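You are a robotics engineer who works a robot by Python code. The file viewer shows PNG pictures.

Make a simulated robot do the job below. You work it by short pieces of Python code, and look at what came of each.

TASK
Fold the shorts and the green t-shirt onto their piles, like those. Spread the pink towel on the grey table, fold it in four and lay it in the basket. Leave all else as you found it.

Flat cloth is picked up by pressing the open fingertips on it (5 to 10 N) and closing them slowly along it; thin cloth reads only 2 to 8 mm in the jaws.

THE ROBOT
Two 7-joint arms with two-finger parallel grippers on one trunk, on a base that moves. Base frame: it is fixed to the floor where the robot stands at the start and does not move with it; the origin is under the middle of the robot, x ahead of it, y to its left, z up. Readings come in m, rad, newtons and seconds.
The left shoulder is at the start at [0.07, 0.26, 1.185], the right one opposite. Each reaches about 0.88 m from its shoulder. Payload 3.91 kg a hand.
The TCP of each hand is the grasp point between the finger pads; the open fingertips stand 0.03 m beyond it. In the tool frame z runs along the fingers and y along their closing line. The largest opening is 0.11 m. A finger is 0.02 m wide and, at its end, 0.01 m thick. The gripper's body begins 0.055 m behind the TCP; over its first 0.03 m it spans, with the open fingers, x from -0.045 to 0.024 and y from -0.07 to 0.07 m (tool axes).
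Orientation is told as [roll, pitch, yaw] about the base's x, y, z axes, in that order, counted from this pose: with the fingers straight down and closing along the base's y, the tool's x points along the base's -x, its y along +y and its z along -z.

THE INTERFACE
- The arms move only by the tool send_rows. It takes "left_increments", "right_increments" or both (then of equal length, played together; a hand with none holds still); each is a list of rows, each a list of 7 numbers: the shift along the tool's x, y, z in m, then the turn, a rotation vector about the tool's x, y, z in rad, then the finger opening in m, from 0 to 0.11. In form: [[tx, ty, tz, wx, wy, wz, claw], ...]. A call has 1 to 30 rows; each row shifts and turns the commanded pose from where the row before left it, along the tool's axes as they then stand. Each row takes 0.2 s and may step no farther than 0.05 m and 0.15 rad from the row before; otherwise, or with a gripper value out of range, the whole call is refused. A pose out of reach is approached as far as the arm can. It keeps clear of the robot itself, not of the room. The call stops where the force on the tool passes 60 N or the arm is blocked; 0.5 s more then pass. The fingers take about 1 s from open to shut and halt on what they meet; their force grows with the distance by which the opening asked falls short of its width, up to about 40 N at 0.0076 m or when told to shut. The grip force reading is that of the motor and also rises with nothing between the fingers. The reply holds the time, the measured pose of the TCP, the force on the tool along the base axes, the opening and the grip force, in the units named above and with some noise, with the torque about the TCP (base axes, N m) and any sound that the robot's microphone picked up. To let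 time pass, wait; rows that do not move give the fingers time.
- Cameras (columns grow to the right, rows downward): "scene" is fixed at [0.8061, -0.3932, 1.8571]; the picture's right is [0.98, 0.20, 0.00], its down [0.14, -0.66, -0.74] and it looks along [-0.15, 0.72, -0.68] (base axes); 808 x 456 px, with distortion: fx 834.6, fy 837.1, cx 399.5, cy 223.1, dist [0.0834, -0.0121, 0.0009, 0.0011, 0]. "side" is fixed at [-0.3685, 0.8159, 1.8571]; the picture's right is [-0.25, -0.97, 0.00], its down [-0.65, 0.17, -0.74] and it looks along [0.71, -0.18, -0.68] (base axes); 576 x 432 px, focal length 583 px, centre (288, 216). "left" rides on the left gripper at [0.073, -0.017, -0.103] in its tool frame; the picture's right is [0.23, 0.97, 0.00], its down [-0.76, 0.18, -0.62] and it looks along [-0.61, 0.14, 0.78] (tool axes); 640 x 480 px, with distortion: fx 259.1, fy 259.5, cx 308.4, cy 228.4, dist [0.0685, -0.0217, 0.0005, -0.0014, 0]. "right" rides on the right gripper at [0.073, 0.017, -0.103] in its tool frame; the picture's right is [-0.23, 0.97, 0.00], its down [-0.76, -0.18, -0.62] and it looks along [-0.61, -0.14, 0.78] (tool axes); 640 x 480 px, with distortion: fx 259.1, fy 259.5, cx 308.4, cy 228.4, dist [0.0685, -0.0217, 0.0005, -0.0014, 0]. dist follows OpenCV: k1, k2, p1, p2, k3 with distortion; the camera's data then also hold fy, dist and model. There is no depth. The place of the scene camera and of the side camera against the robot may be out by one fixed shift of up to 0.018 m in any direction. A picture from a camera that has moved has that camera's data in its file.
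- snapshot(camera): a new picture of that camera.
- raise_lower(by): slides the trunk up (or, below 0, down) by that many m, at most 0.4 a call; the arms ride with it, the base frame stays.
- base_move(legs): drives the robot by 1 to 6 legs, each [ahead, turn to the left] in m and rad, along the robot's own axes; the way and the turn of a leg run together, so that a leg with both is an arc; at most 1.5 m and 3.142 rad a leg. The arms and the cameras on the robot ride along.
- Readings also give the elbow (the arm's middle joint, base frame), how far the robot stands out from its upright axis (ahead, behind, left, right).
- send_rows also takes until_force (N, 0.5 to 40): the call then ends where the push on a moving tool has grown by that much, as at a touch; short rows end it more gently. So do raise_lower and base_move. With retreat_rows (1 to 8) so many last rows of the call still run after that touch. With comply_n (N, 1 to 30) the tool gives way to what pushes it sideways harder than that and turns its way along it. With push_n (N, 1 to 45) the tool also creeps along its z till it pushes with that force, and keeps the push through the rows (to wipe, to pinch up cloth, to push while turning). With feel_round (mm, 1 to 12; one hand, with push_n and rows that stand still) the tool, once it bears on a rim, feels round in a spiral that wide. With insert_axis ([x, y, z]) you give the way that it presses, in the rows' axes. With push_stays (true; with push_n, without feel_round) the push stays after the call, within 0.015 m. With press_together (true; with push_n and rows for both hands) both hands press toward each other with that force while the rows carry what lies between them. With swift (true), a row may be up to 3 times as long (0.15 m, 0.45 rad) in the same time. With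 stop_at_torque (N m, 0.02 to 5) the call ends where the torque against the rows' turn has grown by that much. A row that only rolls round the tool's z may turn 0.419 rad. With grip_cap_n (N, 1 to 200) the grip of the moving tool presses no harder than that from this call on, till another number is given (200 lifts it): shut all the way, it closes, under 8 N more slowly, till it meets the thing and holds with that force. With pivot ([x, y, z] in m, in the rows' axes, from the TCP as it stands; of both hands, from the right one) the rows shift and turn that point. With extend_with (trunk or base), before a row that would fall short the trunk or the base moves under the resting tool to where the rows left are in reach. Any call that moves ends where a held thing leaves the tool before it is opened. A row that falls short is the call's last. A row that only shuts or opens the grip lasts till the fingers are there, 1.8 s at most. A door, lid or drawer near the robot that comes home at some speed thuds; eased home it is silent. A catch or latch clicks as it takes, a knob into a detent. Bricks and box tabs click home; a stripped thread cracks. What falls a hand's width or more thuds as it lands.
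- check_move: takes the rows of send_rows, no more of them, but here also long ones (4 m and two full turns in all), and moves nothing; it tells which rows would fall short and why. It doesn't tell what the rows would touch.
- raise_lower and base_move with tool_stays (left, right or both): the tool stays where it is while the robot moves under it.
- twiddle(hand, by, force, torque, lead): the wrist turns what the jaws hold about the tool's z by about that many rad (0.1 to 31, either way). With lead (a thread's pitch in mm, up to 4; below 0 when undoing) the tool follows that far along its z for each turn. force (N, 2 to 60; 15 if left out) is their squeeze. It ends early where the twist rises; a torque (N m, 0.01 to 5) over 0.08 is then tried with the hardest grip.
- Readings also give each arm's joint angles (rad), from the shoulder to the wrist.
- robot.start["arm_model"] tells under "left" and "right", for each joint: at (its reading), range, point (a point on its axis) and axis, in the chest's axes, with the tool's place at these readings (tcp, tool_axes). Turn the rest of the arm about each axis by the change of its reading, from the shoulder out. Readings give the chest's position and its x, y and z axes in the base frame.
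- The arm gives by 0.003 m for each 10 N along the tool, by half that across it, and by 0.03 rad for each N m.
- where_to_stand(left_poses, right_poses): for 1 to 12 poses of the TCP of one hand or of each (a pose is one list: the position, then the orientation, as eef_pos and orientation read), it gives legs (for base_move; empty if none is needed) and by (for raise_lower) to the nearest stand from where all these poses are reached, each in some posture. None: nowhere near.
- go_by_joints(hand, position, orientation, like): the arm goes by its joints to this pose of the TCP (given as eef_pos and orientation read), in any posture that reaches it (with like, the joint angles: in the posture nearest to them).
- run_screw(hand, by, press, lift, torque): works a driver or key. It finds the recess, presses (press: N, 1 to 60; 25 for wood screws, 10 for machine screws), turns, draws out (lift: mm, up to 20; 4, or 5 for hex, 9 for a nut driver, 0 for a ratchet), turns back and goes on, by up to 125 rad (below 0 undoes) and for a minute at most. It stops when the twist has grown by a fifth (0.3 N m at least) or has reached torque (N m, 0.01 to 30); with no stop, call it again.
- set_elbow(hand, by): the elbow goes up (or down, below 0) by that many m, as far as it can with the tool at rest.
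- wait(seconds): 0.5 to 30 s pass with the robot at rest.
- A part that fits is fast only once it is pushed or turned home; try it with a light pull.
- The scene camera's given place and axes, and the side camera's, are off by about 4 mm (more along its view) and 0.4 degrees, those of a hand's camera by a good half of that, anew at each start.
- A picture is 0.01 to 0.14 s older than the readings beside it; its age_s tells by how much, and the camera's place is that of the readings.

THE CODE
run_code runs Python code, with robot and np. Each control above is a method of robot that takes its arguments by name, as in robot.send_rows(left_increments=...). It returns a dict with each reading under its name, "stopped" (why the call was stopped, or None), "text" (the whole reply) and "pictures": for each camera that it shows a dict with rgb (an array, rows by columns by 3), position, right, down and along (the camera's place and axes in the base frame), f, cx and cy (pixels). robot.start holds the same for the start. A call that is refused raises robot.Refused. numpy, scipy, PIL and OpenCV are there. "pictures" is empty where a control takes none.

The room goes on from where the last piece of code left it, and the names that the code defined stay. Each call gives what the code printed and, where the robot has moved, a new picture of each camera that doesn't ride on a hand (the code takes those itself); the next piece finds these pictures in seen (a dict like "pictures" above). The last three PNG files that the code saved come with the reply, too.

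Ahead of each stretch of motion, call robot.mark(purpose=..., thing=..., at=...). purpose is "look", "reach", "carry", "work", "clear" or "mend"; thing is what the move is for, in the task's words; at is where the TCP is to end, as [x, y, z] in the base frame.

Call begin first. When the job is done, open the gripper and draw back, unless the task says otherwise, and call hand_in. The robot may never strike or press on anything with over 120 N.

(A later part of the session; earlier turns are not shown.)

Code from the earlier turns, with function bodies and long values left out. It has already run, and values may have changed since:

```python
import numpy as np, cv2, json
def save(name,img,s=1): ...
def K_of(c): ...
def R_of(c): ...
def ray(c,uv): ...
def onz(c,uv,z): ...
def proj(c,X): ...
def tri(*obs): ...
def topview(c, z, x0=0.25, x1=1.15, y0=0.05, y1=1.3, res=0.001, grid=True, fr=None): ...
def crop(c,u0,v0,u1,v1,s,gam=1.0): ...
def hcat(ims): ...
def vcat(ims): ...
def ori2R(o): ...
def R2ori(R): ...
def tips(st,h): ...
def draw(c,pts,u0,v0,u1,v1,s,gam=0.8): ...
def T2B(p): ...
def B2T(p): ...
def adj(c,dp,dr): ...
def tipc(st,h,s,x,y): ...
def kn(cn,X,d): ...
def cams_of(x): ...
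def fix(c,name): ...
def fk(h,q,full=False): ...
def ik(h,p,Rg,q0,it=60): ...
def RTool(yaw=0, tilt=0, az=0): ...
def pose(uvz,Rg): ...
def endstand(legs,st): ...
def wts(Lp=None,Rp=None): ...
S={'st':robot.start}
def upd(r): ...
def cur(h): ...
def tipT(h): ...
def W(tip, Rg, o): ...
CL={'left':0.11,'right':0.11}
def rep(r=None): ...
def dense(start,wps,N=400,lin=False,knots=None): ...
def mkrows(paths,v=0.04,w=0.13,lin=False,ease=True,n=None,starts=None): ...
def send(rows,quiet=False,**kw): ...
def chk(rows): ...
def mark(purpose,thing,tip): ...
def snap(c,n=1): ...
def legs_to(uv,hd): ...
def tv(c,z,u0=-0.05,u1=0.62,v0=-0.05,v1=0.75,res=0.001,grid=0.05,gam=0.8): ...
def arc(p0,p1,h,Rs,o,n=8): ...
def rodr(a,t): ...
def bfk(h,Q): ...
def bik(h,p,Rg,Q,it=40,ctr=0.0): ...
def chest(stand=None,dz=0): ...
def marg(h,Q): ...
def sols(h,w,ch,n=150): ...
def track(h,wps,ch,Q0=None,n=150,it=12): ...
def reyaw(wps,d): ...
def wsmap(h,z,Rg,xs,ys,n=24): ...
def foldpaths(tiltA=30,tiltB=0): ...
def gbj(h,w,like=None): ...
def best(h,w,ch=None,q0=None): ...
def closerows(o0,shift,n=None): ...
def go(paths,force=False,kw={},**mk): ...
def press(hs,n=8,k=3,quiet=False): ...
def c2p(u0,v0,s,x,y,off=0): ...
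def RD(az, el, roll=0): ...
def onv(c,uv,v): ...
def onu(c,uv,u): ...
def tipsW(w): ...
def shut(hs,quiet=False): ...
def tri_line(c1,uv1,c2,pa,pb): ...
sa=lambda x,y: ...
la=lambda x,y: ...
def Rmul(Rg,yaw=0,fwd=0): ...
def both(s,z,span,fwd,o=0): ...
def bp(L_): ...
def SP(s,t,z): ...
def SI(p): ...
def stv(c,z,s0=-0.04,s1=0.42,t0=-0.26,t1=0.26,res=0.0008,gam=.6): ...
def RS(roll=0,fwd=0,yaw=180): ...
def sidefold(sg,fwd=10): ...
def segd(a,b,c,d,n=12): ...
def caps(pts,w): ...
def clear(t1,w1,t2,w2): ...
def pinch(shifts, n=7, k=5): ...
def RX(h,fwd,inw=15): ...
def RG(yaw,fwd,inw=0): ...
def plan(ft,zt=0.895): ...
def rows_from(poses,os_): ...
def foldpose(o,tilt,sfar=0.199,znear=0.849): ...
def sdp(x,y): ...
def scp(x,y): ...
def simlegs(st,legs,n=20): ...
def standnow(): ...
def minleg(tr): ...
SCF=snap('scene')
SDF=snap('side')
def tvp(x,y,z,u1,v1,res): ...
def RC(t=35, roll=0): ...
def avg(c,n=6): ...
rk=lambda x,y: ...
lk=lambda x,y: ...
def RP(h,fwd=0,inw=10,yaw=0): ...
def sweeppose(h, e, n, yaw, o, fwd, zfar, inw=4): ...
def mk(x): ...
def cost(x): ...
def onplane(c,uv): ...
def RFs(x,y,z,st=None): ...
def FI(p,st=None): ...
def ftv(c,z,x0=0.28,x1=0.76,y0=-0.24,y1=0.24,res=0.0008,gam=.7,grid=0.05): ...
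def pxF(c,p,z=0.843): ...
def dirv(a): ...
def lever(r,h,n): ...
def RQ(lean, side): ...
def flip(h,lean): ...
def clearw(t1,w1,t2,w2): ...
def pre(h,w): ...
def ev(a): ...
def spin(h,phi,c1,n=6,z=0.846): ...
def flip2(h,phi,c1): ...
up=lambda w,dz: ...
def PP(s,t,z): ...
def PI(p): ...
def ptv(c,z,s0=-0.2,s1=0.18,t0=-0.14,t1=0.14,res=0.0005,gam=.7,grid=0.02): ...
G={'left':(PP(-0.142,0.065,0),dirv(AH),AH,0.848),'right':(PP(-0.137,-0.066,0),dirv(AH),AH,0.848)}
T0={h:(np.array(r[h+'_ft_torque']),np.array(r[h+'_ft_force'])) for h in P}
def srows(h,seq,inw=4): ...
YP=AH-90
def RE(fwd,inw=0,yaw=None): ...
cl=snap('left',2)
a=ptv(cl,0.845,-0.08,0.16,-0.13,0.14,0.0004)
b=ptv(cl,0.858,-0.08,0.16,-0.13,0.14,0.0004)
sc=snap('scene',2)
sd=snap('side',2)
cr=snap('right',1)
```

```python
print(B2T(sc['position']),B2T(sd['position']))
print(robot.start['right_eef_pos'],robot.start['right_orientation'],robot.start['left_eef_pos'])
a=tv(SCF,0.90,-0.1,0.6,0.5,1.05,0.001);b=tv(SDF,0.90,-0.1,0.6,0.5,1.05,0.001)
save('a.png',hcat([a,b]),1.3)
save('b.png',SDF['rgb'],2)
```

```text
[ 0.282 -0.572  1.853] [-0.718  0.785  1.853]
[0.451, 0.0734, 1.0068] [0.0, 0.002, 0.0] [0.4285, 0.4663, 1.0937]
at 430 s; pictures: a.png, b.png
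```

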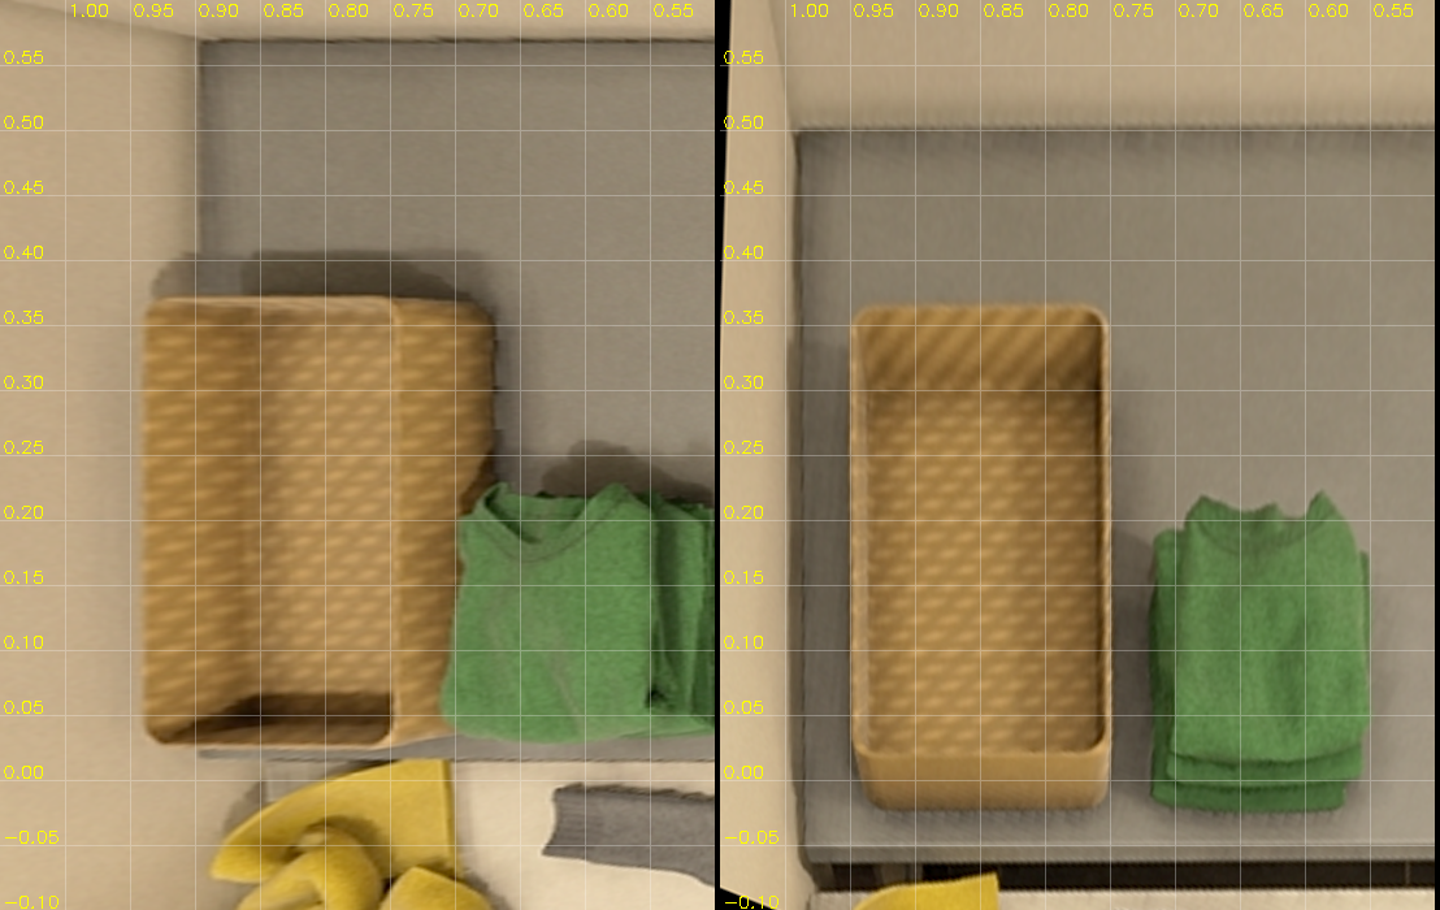

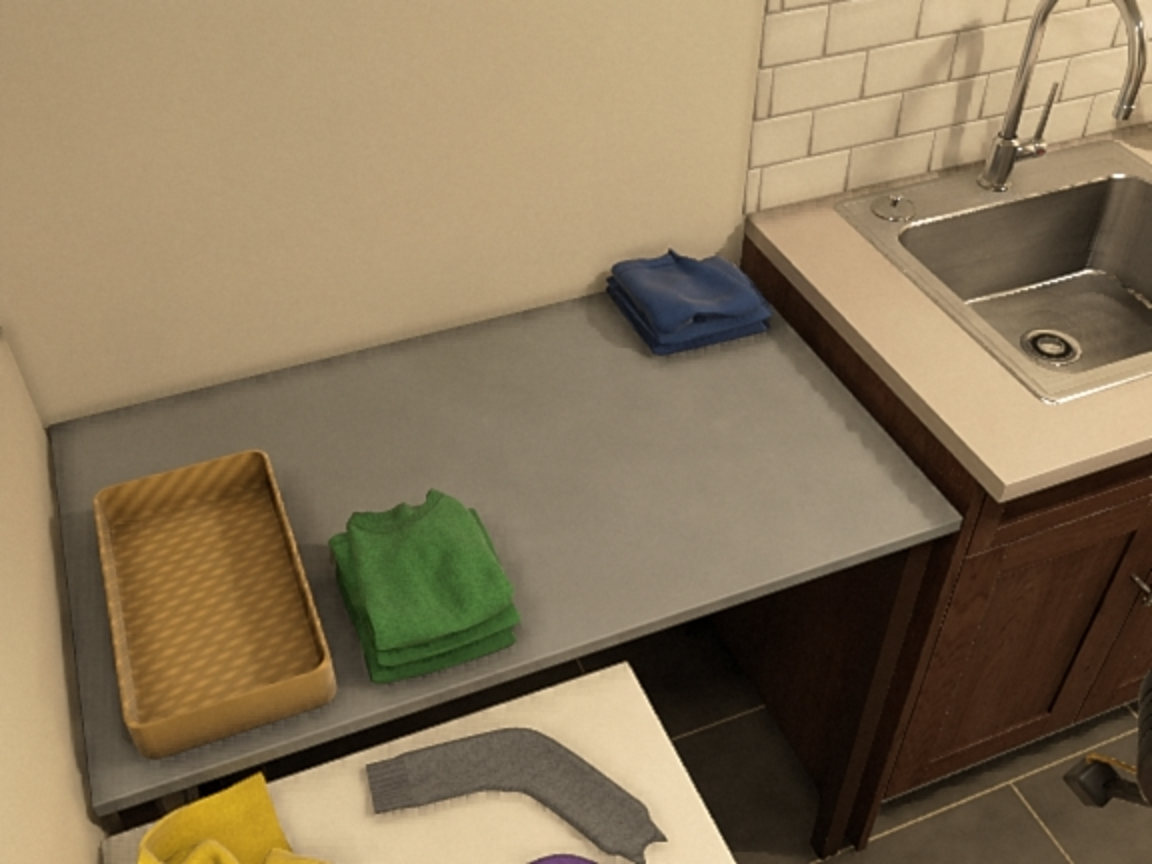

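```python
G['left']=(PP(0.028,0.098,0),dirv(YP),YP,0.854)
e,n,yaw,zf=G['left']
pL=lambda dz,o=0.055,f=10:sweeppose('left',e,n,yaw,o,f,zf+dz,0)+(o,)
Rr=RTool(165,4,0)
pr=[W([0.44,0.135,0.93],RTool(180,14,0),0.06),W([0.33,0.03,1.04],RTool(175,10,0),0.07),W([0.11,-0.24,1.08],Rr,0.08)]
pl=[pL(0.043,0.057,9.3),pL(0.03,0.056,9.7),pL(0.004)]
t=track('right',pr,chest(),S['st']['right_joint angles']);print(t[0],t[1].round(2));print([B2T(p).round(2) for p in t[2][-1]])
rows=mkrows({'left':pl,'right':pr},v=0.04);chk(rows)
```

```text
-0.3634860568983946 [[ 1.77  0.38 -2.14  1.3  -1.05  0.08 -0.34]
 [ 2.1   0.73 -2.11  1.9  -1.25  0.14 -0.1 ]
 [ 2.76  1.64 -1.56  2.51 -1.47  0.8  -0.46]]
[array([-0.16,  0.05,  1.24]), array([-0.14, -0.02,  1.24]), array([-0.11, -0.13,  1.24]), array([-0.04, -0.39,  1.25]), array([-0.02, -0.22,  1.41]), array([ 0.05, -0.19,  1.39]), array([ 0.07, -0.16,  1.35])]
check(16 rows,/1): right hand would fall short: row 13, 14, 15, 16 (row 13: joint 3, 5 at its end (1 is at the shoulder); short by 0.021 m and 0.017 rad; another posture of the arm reaches the last pose; with extend_with the robot looks for a place from which the rows are in reach)
at 430 s; pictures: scene, side
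```

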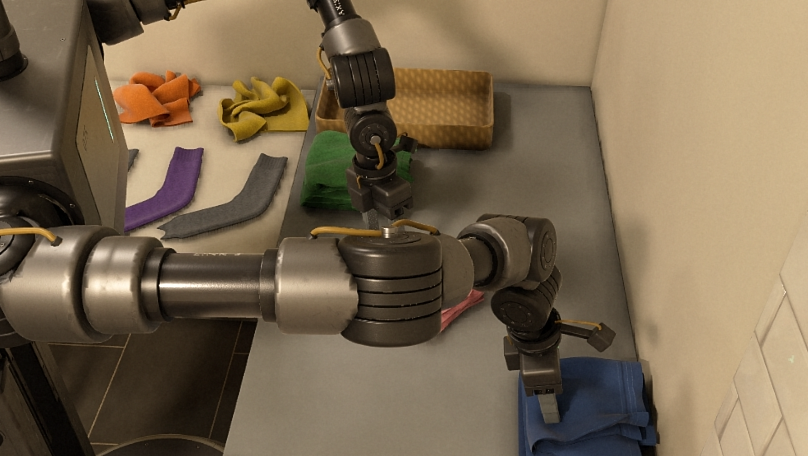

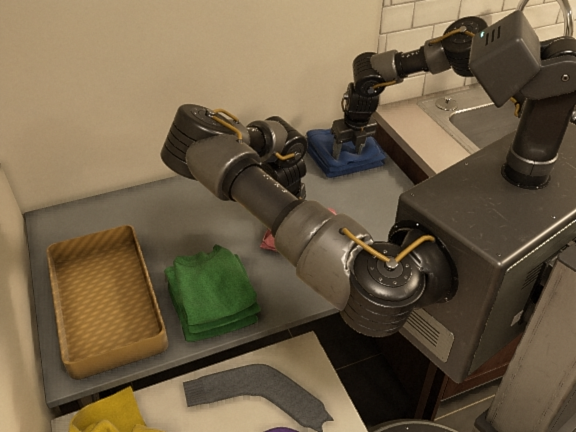

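```python
cam=B2T(sc['position'])
def occl(pts,w,tg):
    return min(segd(a,b,T2B(cam),T2B(tg))-r for a,b,r in caps(pts,w))
for tip,Rr in [([0.17,-0.17,1.03],RTool(170,0,0)),([0.14,-0.2,1.03],RTool(165,8,180)),([0.12,-0.2,1.02],RTool(165,12,160)),([0.12,-0.12,1.0],RTool(170,12,160)),([0.10,0.12,0.98],RTool(190,10,180)),([0.08,0.2,0.98],RTool(200,0,180)),([0.25,0.08,1.05],RTool(180,0,0))]:
    w1=W([0.44,0.135,0.93],RTool(180,14,0),0.06);w3=W(tip,Rr,0.08);w2=W([0.33,(0.135+tip[1])/2+0.04,max(1.0,tip[2]-0.01)],RTool(177,6,0),0.07)
    t=track('right',[w1,w2,w3],chest(),S['st']['right_joint angles'])
    print(tip,round(t[0],2),t[1][-1].round(2),[round(occl(t[2][-1],w3,g),2) for g in ([0.2,0.4,0.85],[0.2,0.45,1.0],[0.3,0.3,0.85],[0.15,0.85,0.86])],B2T(t[2][-1][3]).round(2))
# carry plan
for inw in (0,-10,-20):
  for fw in (-15,0,15):
    wps=[W(PP(0.028,0.09,0.85),RE(22),0),W(PP(0.028,0.05,0.98),RE(5),0),W([0.16,0.55,1.07],RP('left',0,inw/3,-30),0),W([0.09,0.8,1.07],RP('left',0,inw,-5),0),W([0.08,0.857,1.01],RP('left',0,inw,0),0),W([0.17,0.857,0.93],RP('left',fw/2,inw,0),0),W([0.26,0.857,0.875],RP('left',fw,inw,0),0)]
    t=track('left',wps,chest(),S['st']['left_joint angles'])
    print(inw,fw,round(t[0],2),t[1][-1].round(2),'cam',B2T(wps[-1][0]+wps[-1][1]@[0.073,-0.017,-0.103]),'elb v max',max(B2T(p[3])[1] for p in t[2]).round(2))
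```

```text
[0.17, -0.17, 1.03] -0.03 [ 2.64  1.35 -2.48  2.29 -1.47  0.25 -0.28] [np.float64(0.06), np.float64(0.12), np.float64(0.09), np.float64(0.15)] [ 0.02 -0.36  1.32]
[0.14, -0.2, 1.03] -0.1 [ 2.8   1.38 -2.57  2.23 -1.47  0.36 -0.32] [np.float64(0.06), np.float64(0.11), np.float64(0.09), np.float64(0.15)] [ 0.01 -0.36  1.32]
[0.12, -0.2, 1.02] -0.14 [ 2.67  1.5  -2.39  2.23 -1.47  0.42 -0.38] [np.float64(0.08), np.float64(0.13), np.float64(0.1), np.float64(0.18)] [-0.   -0.38  1.28]
[0.12, -0.12, 1.0] 0.01 [ 2.31  1.31 -2.27  2.37 -1.46  0.35 -0.12] [np.float64(0.07), np.float64(0.11), np.float64(0.09), np.float64(0.17)] [ 0.05 -0.34  1.31]
[0.1, 0.12, 0.98] 0.12 [ 1.91  0.53 -1.94  2.39 -1.14  0.22  0.36] [np.float64(-0.01), np.float64(0.02), np.float64(0.03), np.float64(0.06)] [ 0.22 -0.1   1.35]
[0.08, 0.2, 0.98] 0.12 [ 1.93  0.19 -1.88  2.39 -1.15  0.07  0.51] [np.float64(0.04), np.float64(-0.01), np.float64(0.1), np.float64(-0.0)] [0.21 0.03 1.37]
[0.25, 0.08, 1.05] 0.22 [ 2.14  0.63 -2.07  2.04 -1.24  0.34  0.05] [np.float64(-0.01), np.float64(-0.05), np.float64(0.03), np.float64(-0.0)] [ 0.18 -0.14  1.41]
0 -15 -0.27 [ 1.52  0.35 -2.57  0.31  0.01  1.48  1.  ] cam [0.278 0.93  1.008] elb v max 0.82
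0 0 -0.12 [ 1.51  0.31 -2.57  0.31 -0.66  1.11  0.37] cam [0.243 0.93  1.008] elb v max 0.82
0 15 0.13 [ 1.6   0.63 -2.21  0.82 -0.82  0.41  0.13] cam [0.209 0.93  0.999] elb v max 0.82
-10 -15 -0.33 [ 1.54  0.21 -2.57  0.22 -0.24  1.47  0.82] cam [0.281 0.906 1.018] elb v max 0.81
-10 0 -0.02 [ 1.51  0.27 -2.57  0.34 -0.97  0.76  0.13] cam [0.243 0.906 1.019] elb v max 0.81
-10 15 0.12 [ 1.63  0.64 -2.21  0.99 -0.85  0.14  0.24] cam [0.206 0.906 1.009] elb v max 0.81
-20 -15 -0.33 [ 1.63  0.1  -2.57  0.44 -0.74  1.19  0.46] cam [0.282 0.88  1.024] elb v max 0.8
-20 0 0.11 [ 1.54  0.31 -2.37  0.53 -1.11  0.31  0.1 ] cam [0.243 0.88  1.025] elb v max 0.8
-20 15 0.11 [ 1.64  0.61 -2.22  1.09 -0.9  -0.09  0.34] cam [0.205 0.88  1.015] elb v max 0.8
at 430 s; pictures: none, as the robot has not moved
```

```python
pr=[W([0.44,0.135,0.93],RTool(180,14,0),0.06),W([0.31,0.06,1.0],RTool(177,5,0),0.07),W([0.135,-0.09,0.995],RTool(170,12,160),0.08)]
mark('reach','pink towel',PP(0.028,0.071,0.852))
r=go({'left':pl,'right':pr},v=0.04)
if r:
    sc=snap('scene',2);cl=snap('left',2);sd=snap('side',2)
    save('a.png',crop(sc,330,200,680,456,4,0.7));save('b.png',crop(cl,150,0,600,300,3,0.7));save('c.png',crop(sd,290,110,400,190,7,0.7))
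    print(PI(tipT('left')))
```

```text
check(13 rows,/1): every row is in reach
t 432.7 stopped None base [-0.28  0.21] 15.9 chest z 1.2441
  left tip [0.194 0.414 0.853] ori [  10.    -0.2 -135.9] F [0.0, -0.6, 0.3] open 0.0562 grip 0.0 elb [0.07 0.63 1.27] q [ 1.68  0.21 -2.14  1.74 -0.85 -0.05  0.43]
  right tip [ 0.135 -0.091  0.995] ori [ -2.  -12.2 170.1] F [0.4, -0.1, -0.6] open 0.0792 grip 0.1 elb [ 0.08 -0.32  1.31] q [ 2.14  1.23 -2.12  2.34 -1.41  0.34 -0.04]
  # left joints allow a turn about the tool's z of: [3.491, -2.793]
  # right joints allow a turn about the tool's z of: [2.967, -2.967]
[0.028 0.07  0.853]
at 433 s; pictures: scene, side, a.png, b.png, c.png
```

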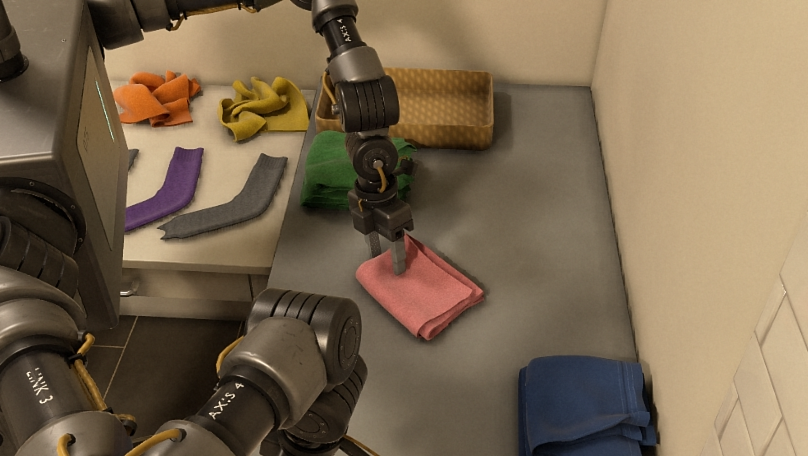

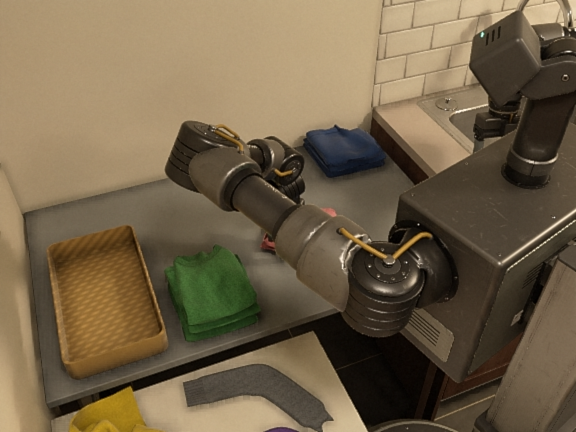

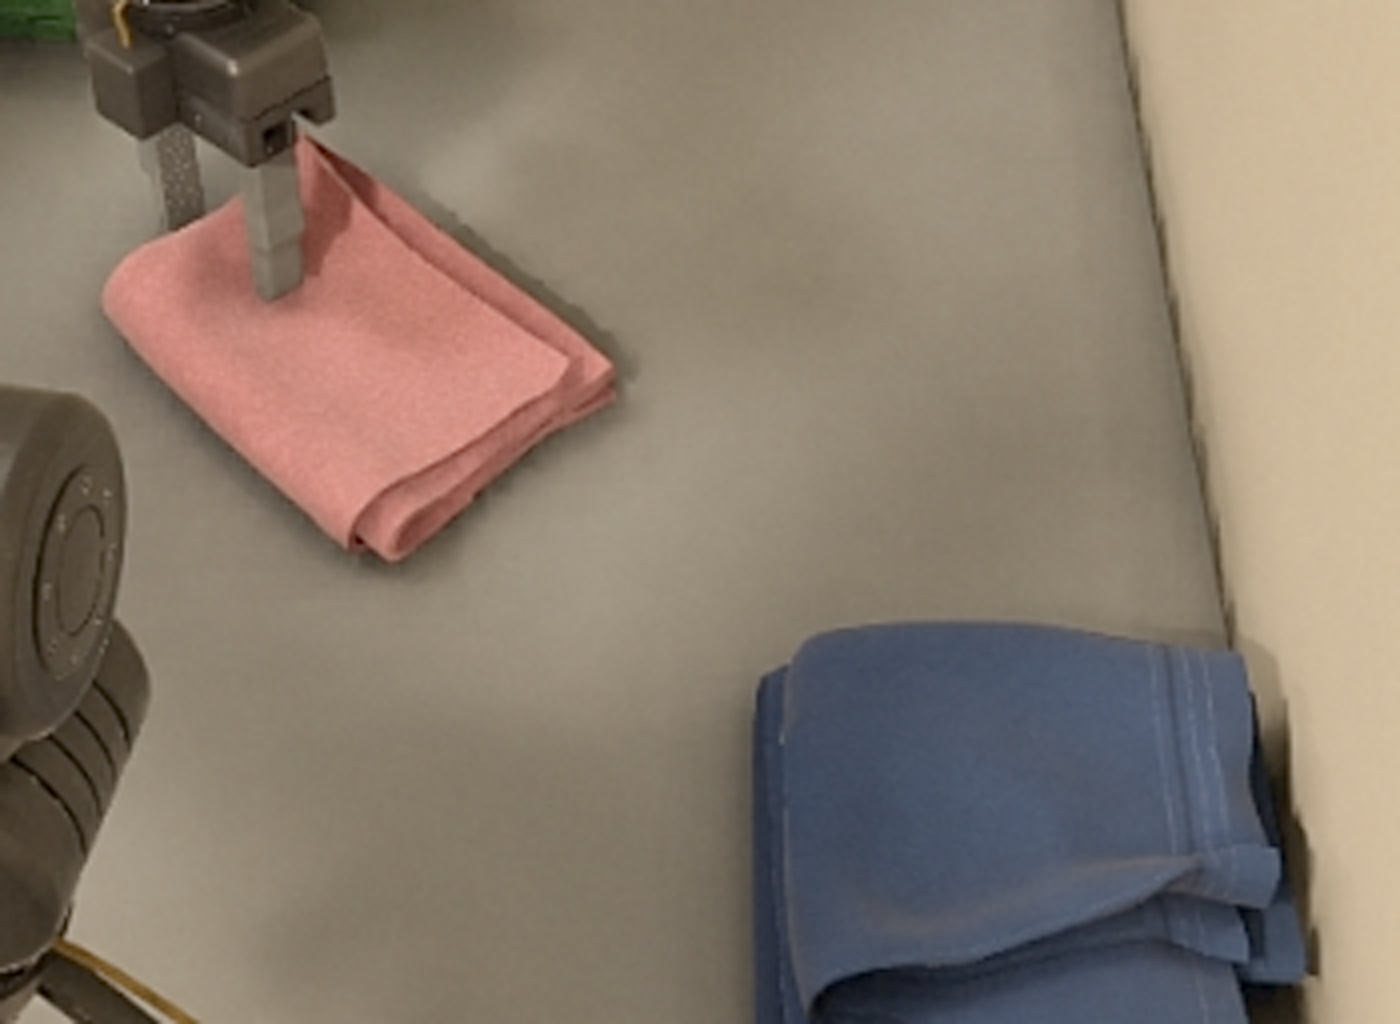

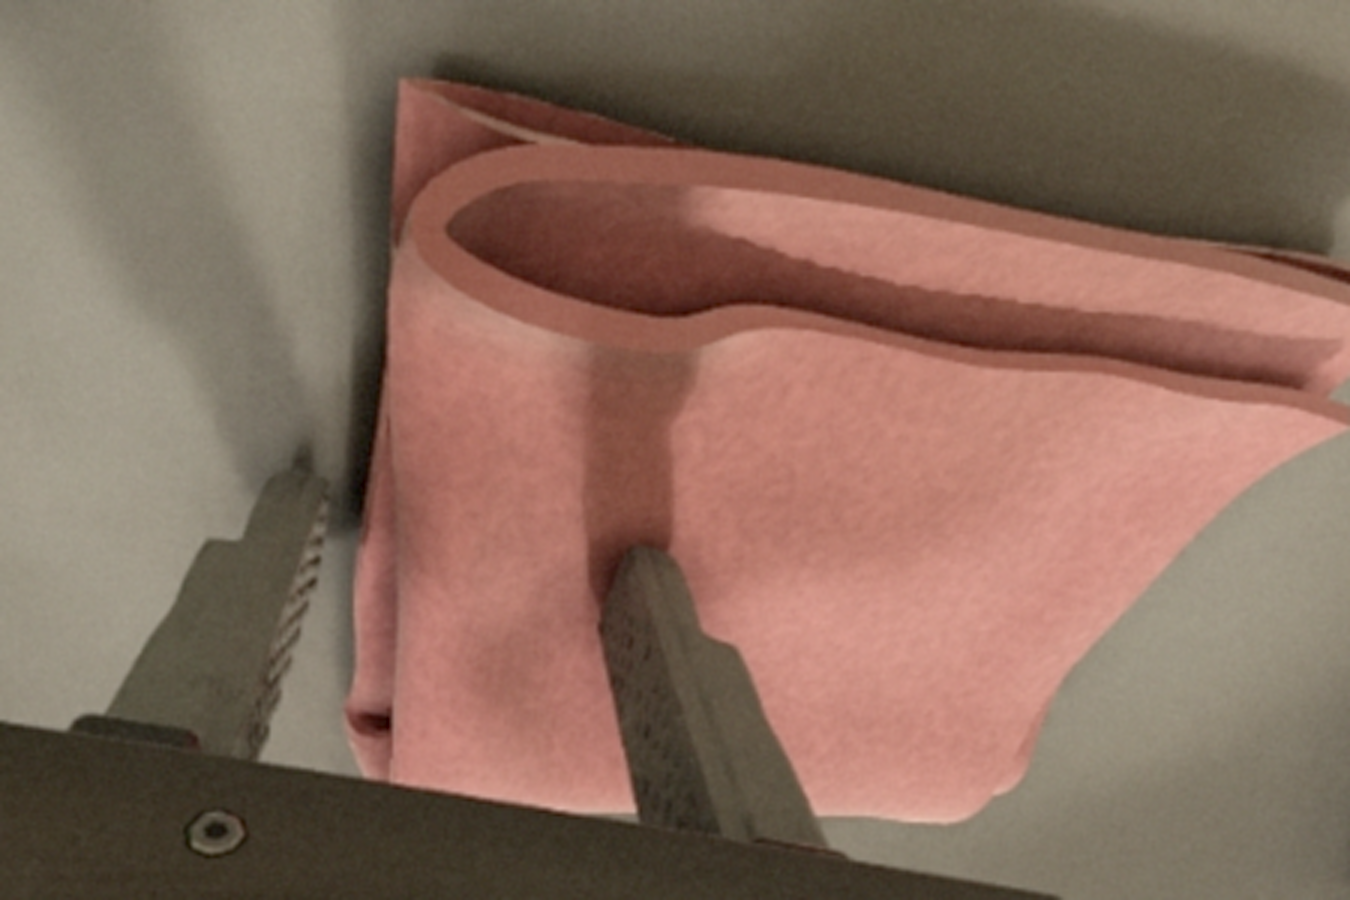

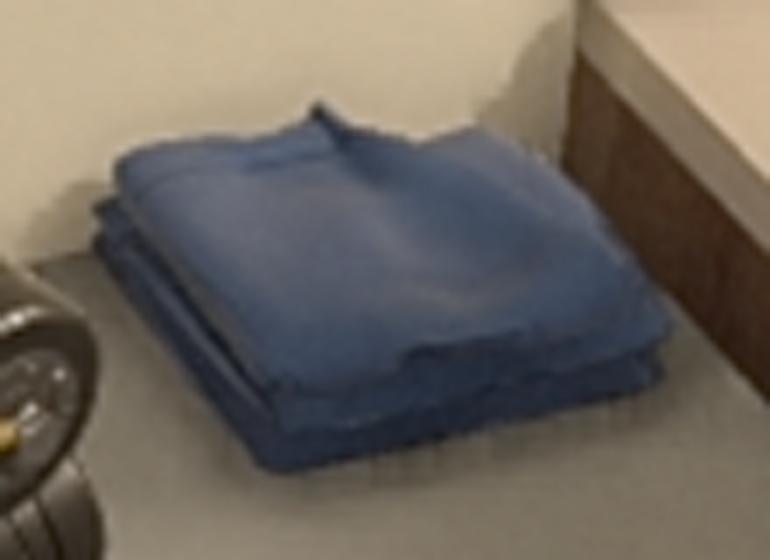

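```python
st=S['st'];T0['left']=(np.array(st['left_ft_torque']),np.array(st['left_ft_force'])-[0,0,0.4])
r=send({'left':[[0,0,0.002,0,0,0,0.055]]+[[0,0,0,0,0,0,0.055]]*4},push_n=7)
print(lever(r,'left',n),PI(tipT('left')))
cl=snap('left',2);save('b.png',crop(cl,150,0,600,300,3,0.7))
```

```text
t 434.0 stopped None base [-0.28  0.21] 15.9 chest z 1.2442
  left tip [0.194 0.414 0.847] ori [  10.2   -0.1 -135.9] F [-1.3, -0.2, 5.3] open 0.0562 grip 0.0 elb [0.07 0.63 1.26] q [ 1.67  0.21 -2.15  1.73 -0.84 -0.06  0.42]
  right tip [ 0.135 -0.09   0.995] ori [ -1.9 -12.2 170.1] F [0.3, -0.1, -0.3] open 0.0792 grip 0.2 elb [ 0.08 -0.32  1.31] q [ 2.14  1.22 -2.12  2.34 -1.41  0.34 -0.04]
  # left joints allow a turn about the tool's z of: [3.491, -2.793]
(0.0225, 5.4) [0.028 0.069 0.847]
at 434 s; pictures: scene, side, b.png
```

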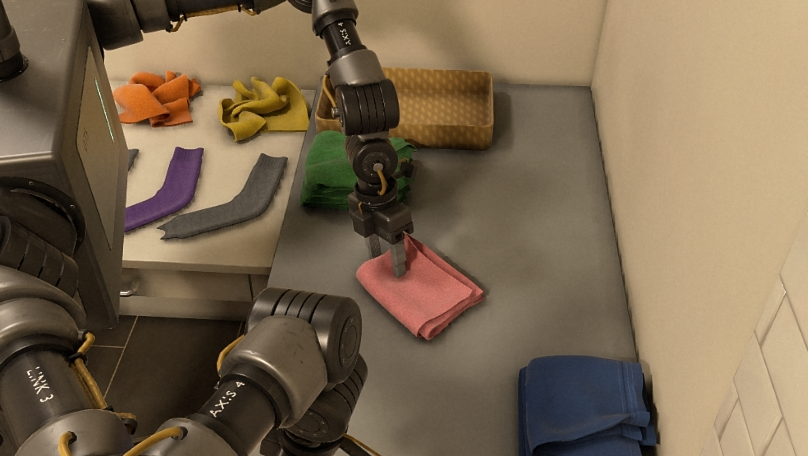

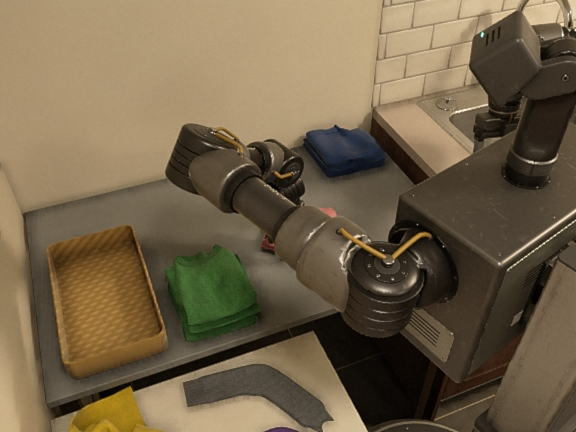

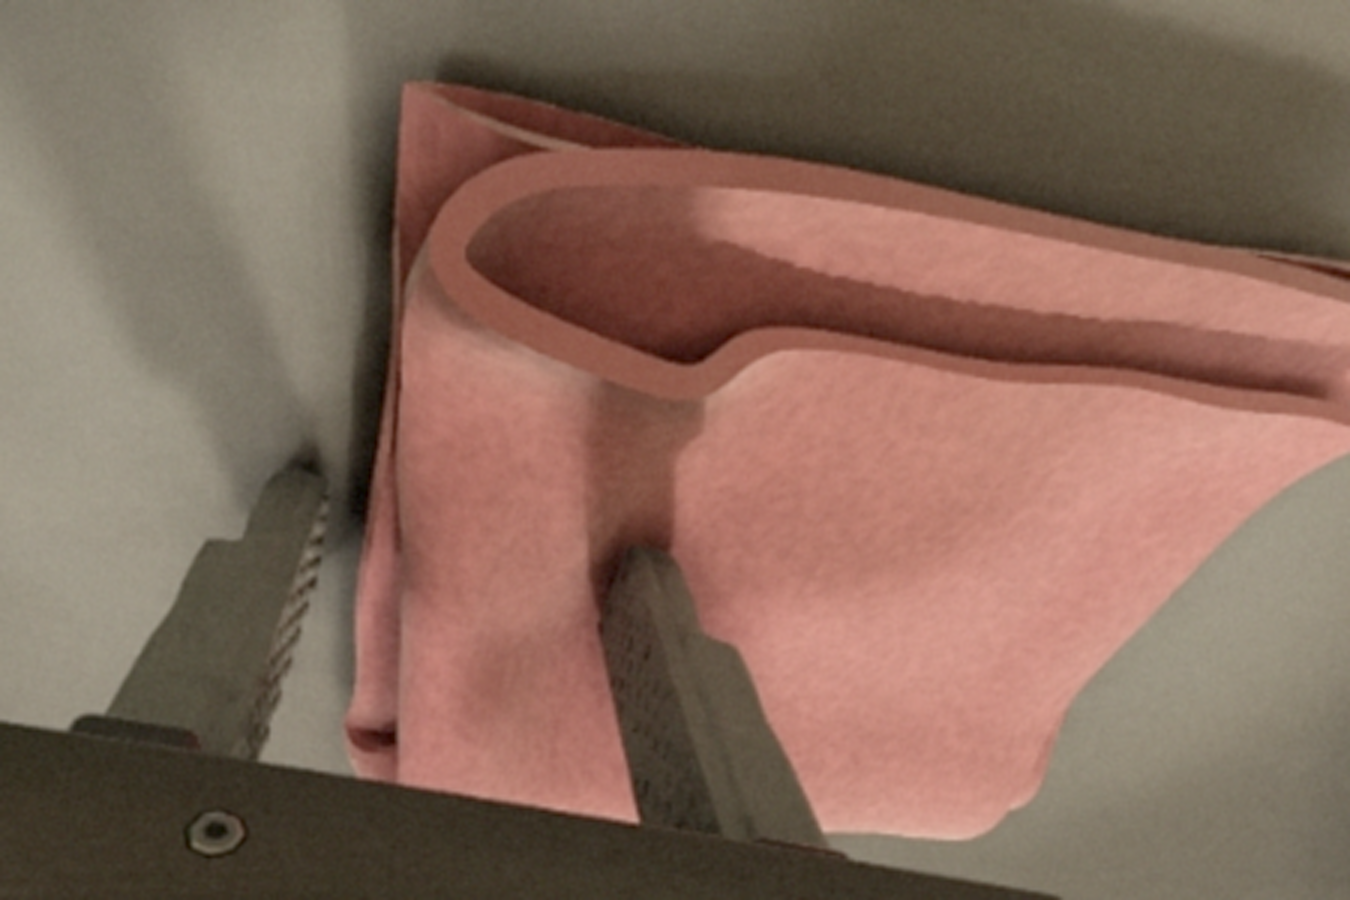

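```python
os_=[0.055,0.051,0.047,0.043,0.039,0.035,0.031,0.027,0.023,0.019]
ps=[]
for o in os_:
    f=min(22.5,np.degrees(np.arcsin(0.0116/(o+0.01))))
    ps.append(sweeppose('left',e+n*(0.055-o)*0.45,n,yaw,o,f,0.853,0))
rows=rows_from(ps,os_[1:])+[[0,0,0,0,0,0,x] for x in (0.014,0.008,0,0)]
chk({'left':rows})
r=send({'left':rows},push_n=7)
print(lever(r,'left',n),PI(tipT('left')))
cl=snap('left',2);sc=snap('scene',2);save('b.png',crop(cl,150,0,600,300,3,0.7));save('a.png',crop(sc,330,180,510,350,6,0.7))
```

```text
check(13 rows,/1): every row is in reach
t 437.3 stopped None base [-0.28  0.21] 15.9 chest z 1.2441
  left tip [0.193 0.414 0.848] ori [  22.4   -0.1 -136.2] F [-0.3, -0.8, 9.3] open 0.0121 grip 40.0 elb [0.04 0.68 1.24] q [ 1.61  0.37 -2.13  1.86 -0.66 -0.23  0.3 ]
  right tip [ 0.135 -0.091  0.995] ori [ -1.9 -12.2 170.1] F [0.0, -0.4, 0.2] open 0.0792 grip 0.1 elb [ 0.08 -0.32  1.31] q [ 2.14  1.22 -2.12  2.34 -1.41  0.34 -0.04]
  # left joints allow a turn about the tool's z of: [3.491, -2.793]
(0.0085, 9.4) [0.028 0.07  0.848]
at 437 s; pictures: scene, side, b.png, a.png
```

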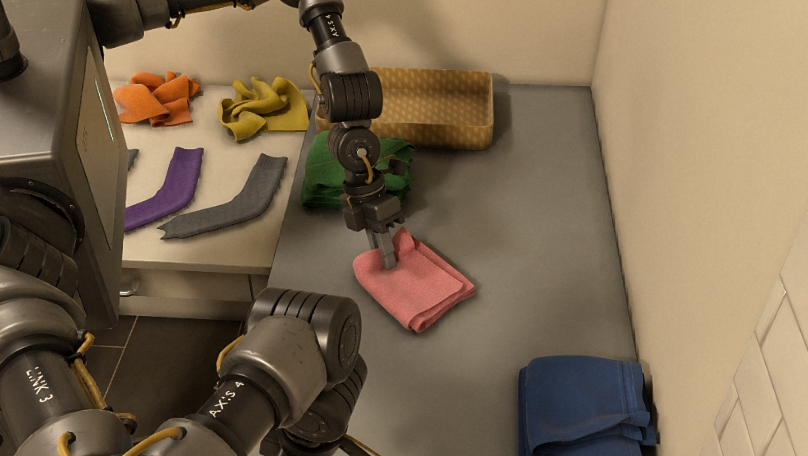

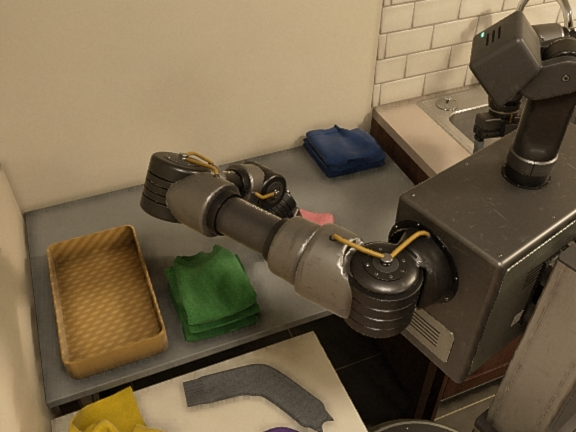

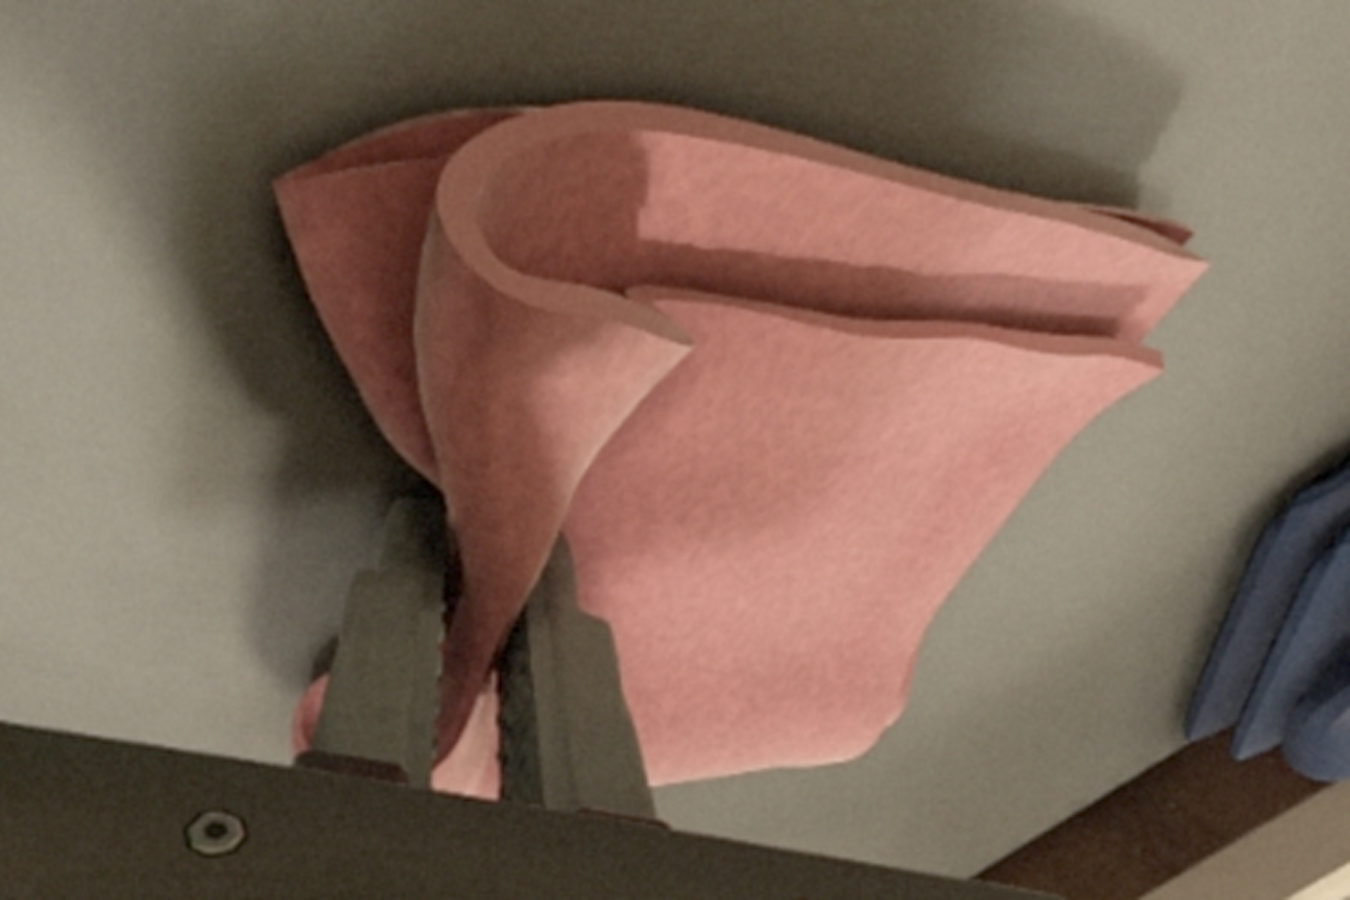

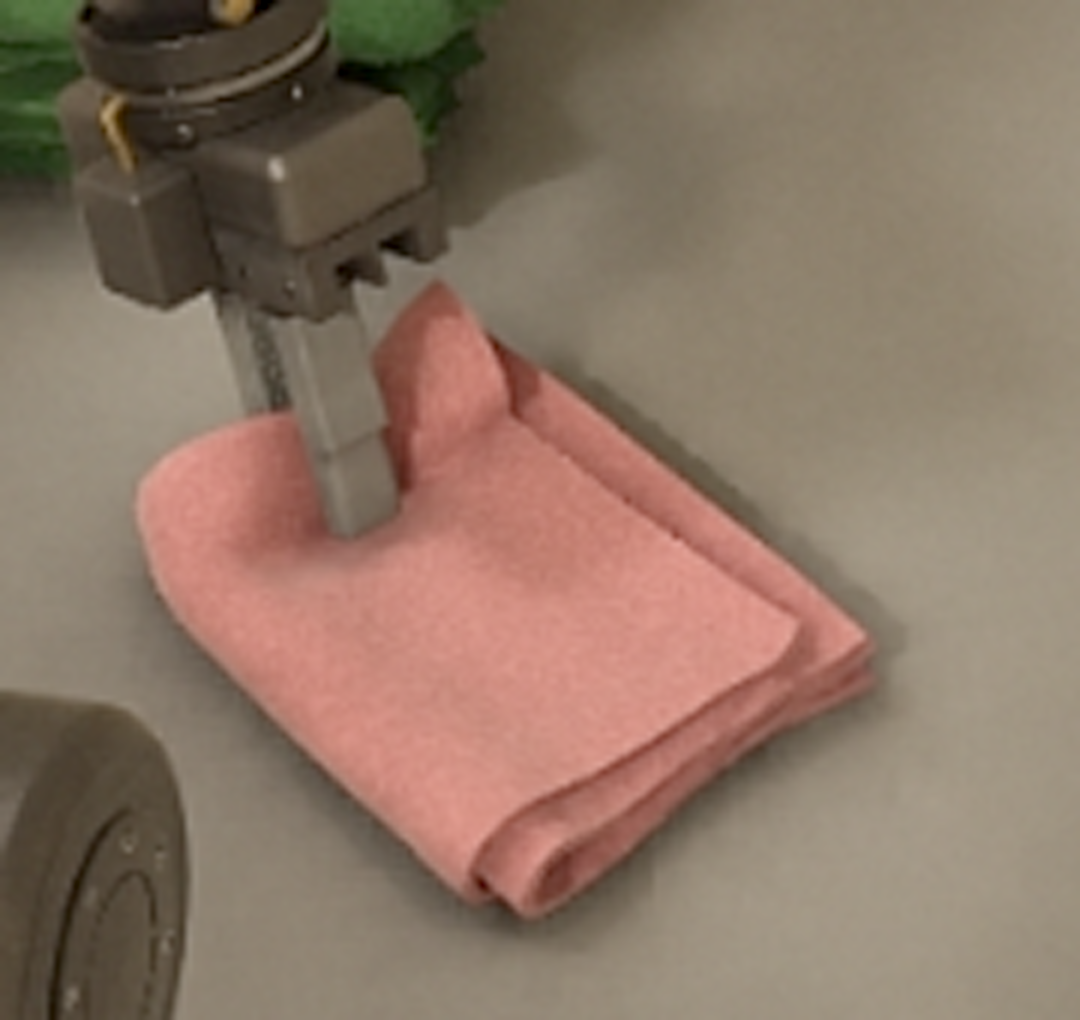

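```python
mark('carry','pink towel',[0.26,0.857,0.875])
r=go({'left':[W(PP(0.028,0.069,0.875),RE(21),0),W(PP(0.028,0.06,0.935),RE(15),0)]},v=0.018)
cl=snap('left',2);sc=snap('scene',2);sd=snap('side',2);save('b.png',crop(cl,150,0,600,300,3,0.7));save('a.png',crop(sc,330,150,510,350,5,0.7))
```

```text
check(7 rows,/1): every row is in reach
t 439.1 stopped None base [-0.28  0.21] 15.9 chest z 1.2445
  left tip [0.201 0.407 0.931] ori [  14.8    0.1 -135.7] F [-0.1, -0.8, -0.6] open 0.0109 grip 36.3 elb [0.05 0.65 1.32] q [ 1.82  0.27 -2.06  1.86 -0.87 -0.01  0.5 ]
  right tip [ 0.135 -0.09   0.995] ori [ -1.8 -12.2 170.1] F [0.4, -0.2, -0.1] open 0.0792 grip 0.0 elb [ 0.09 -0.32  1.31] q [ 2.14  1.22 -2.12  2.34 -1.41  0.34 -0.04]
  # left joints allow a turn about the tool's z of: [3.665, -2.618]
at 439 s; pictures: scene, side, b.png, a.png
```

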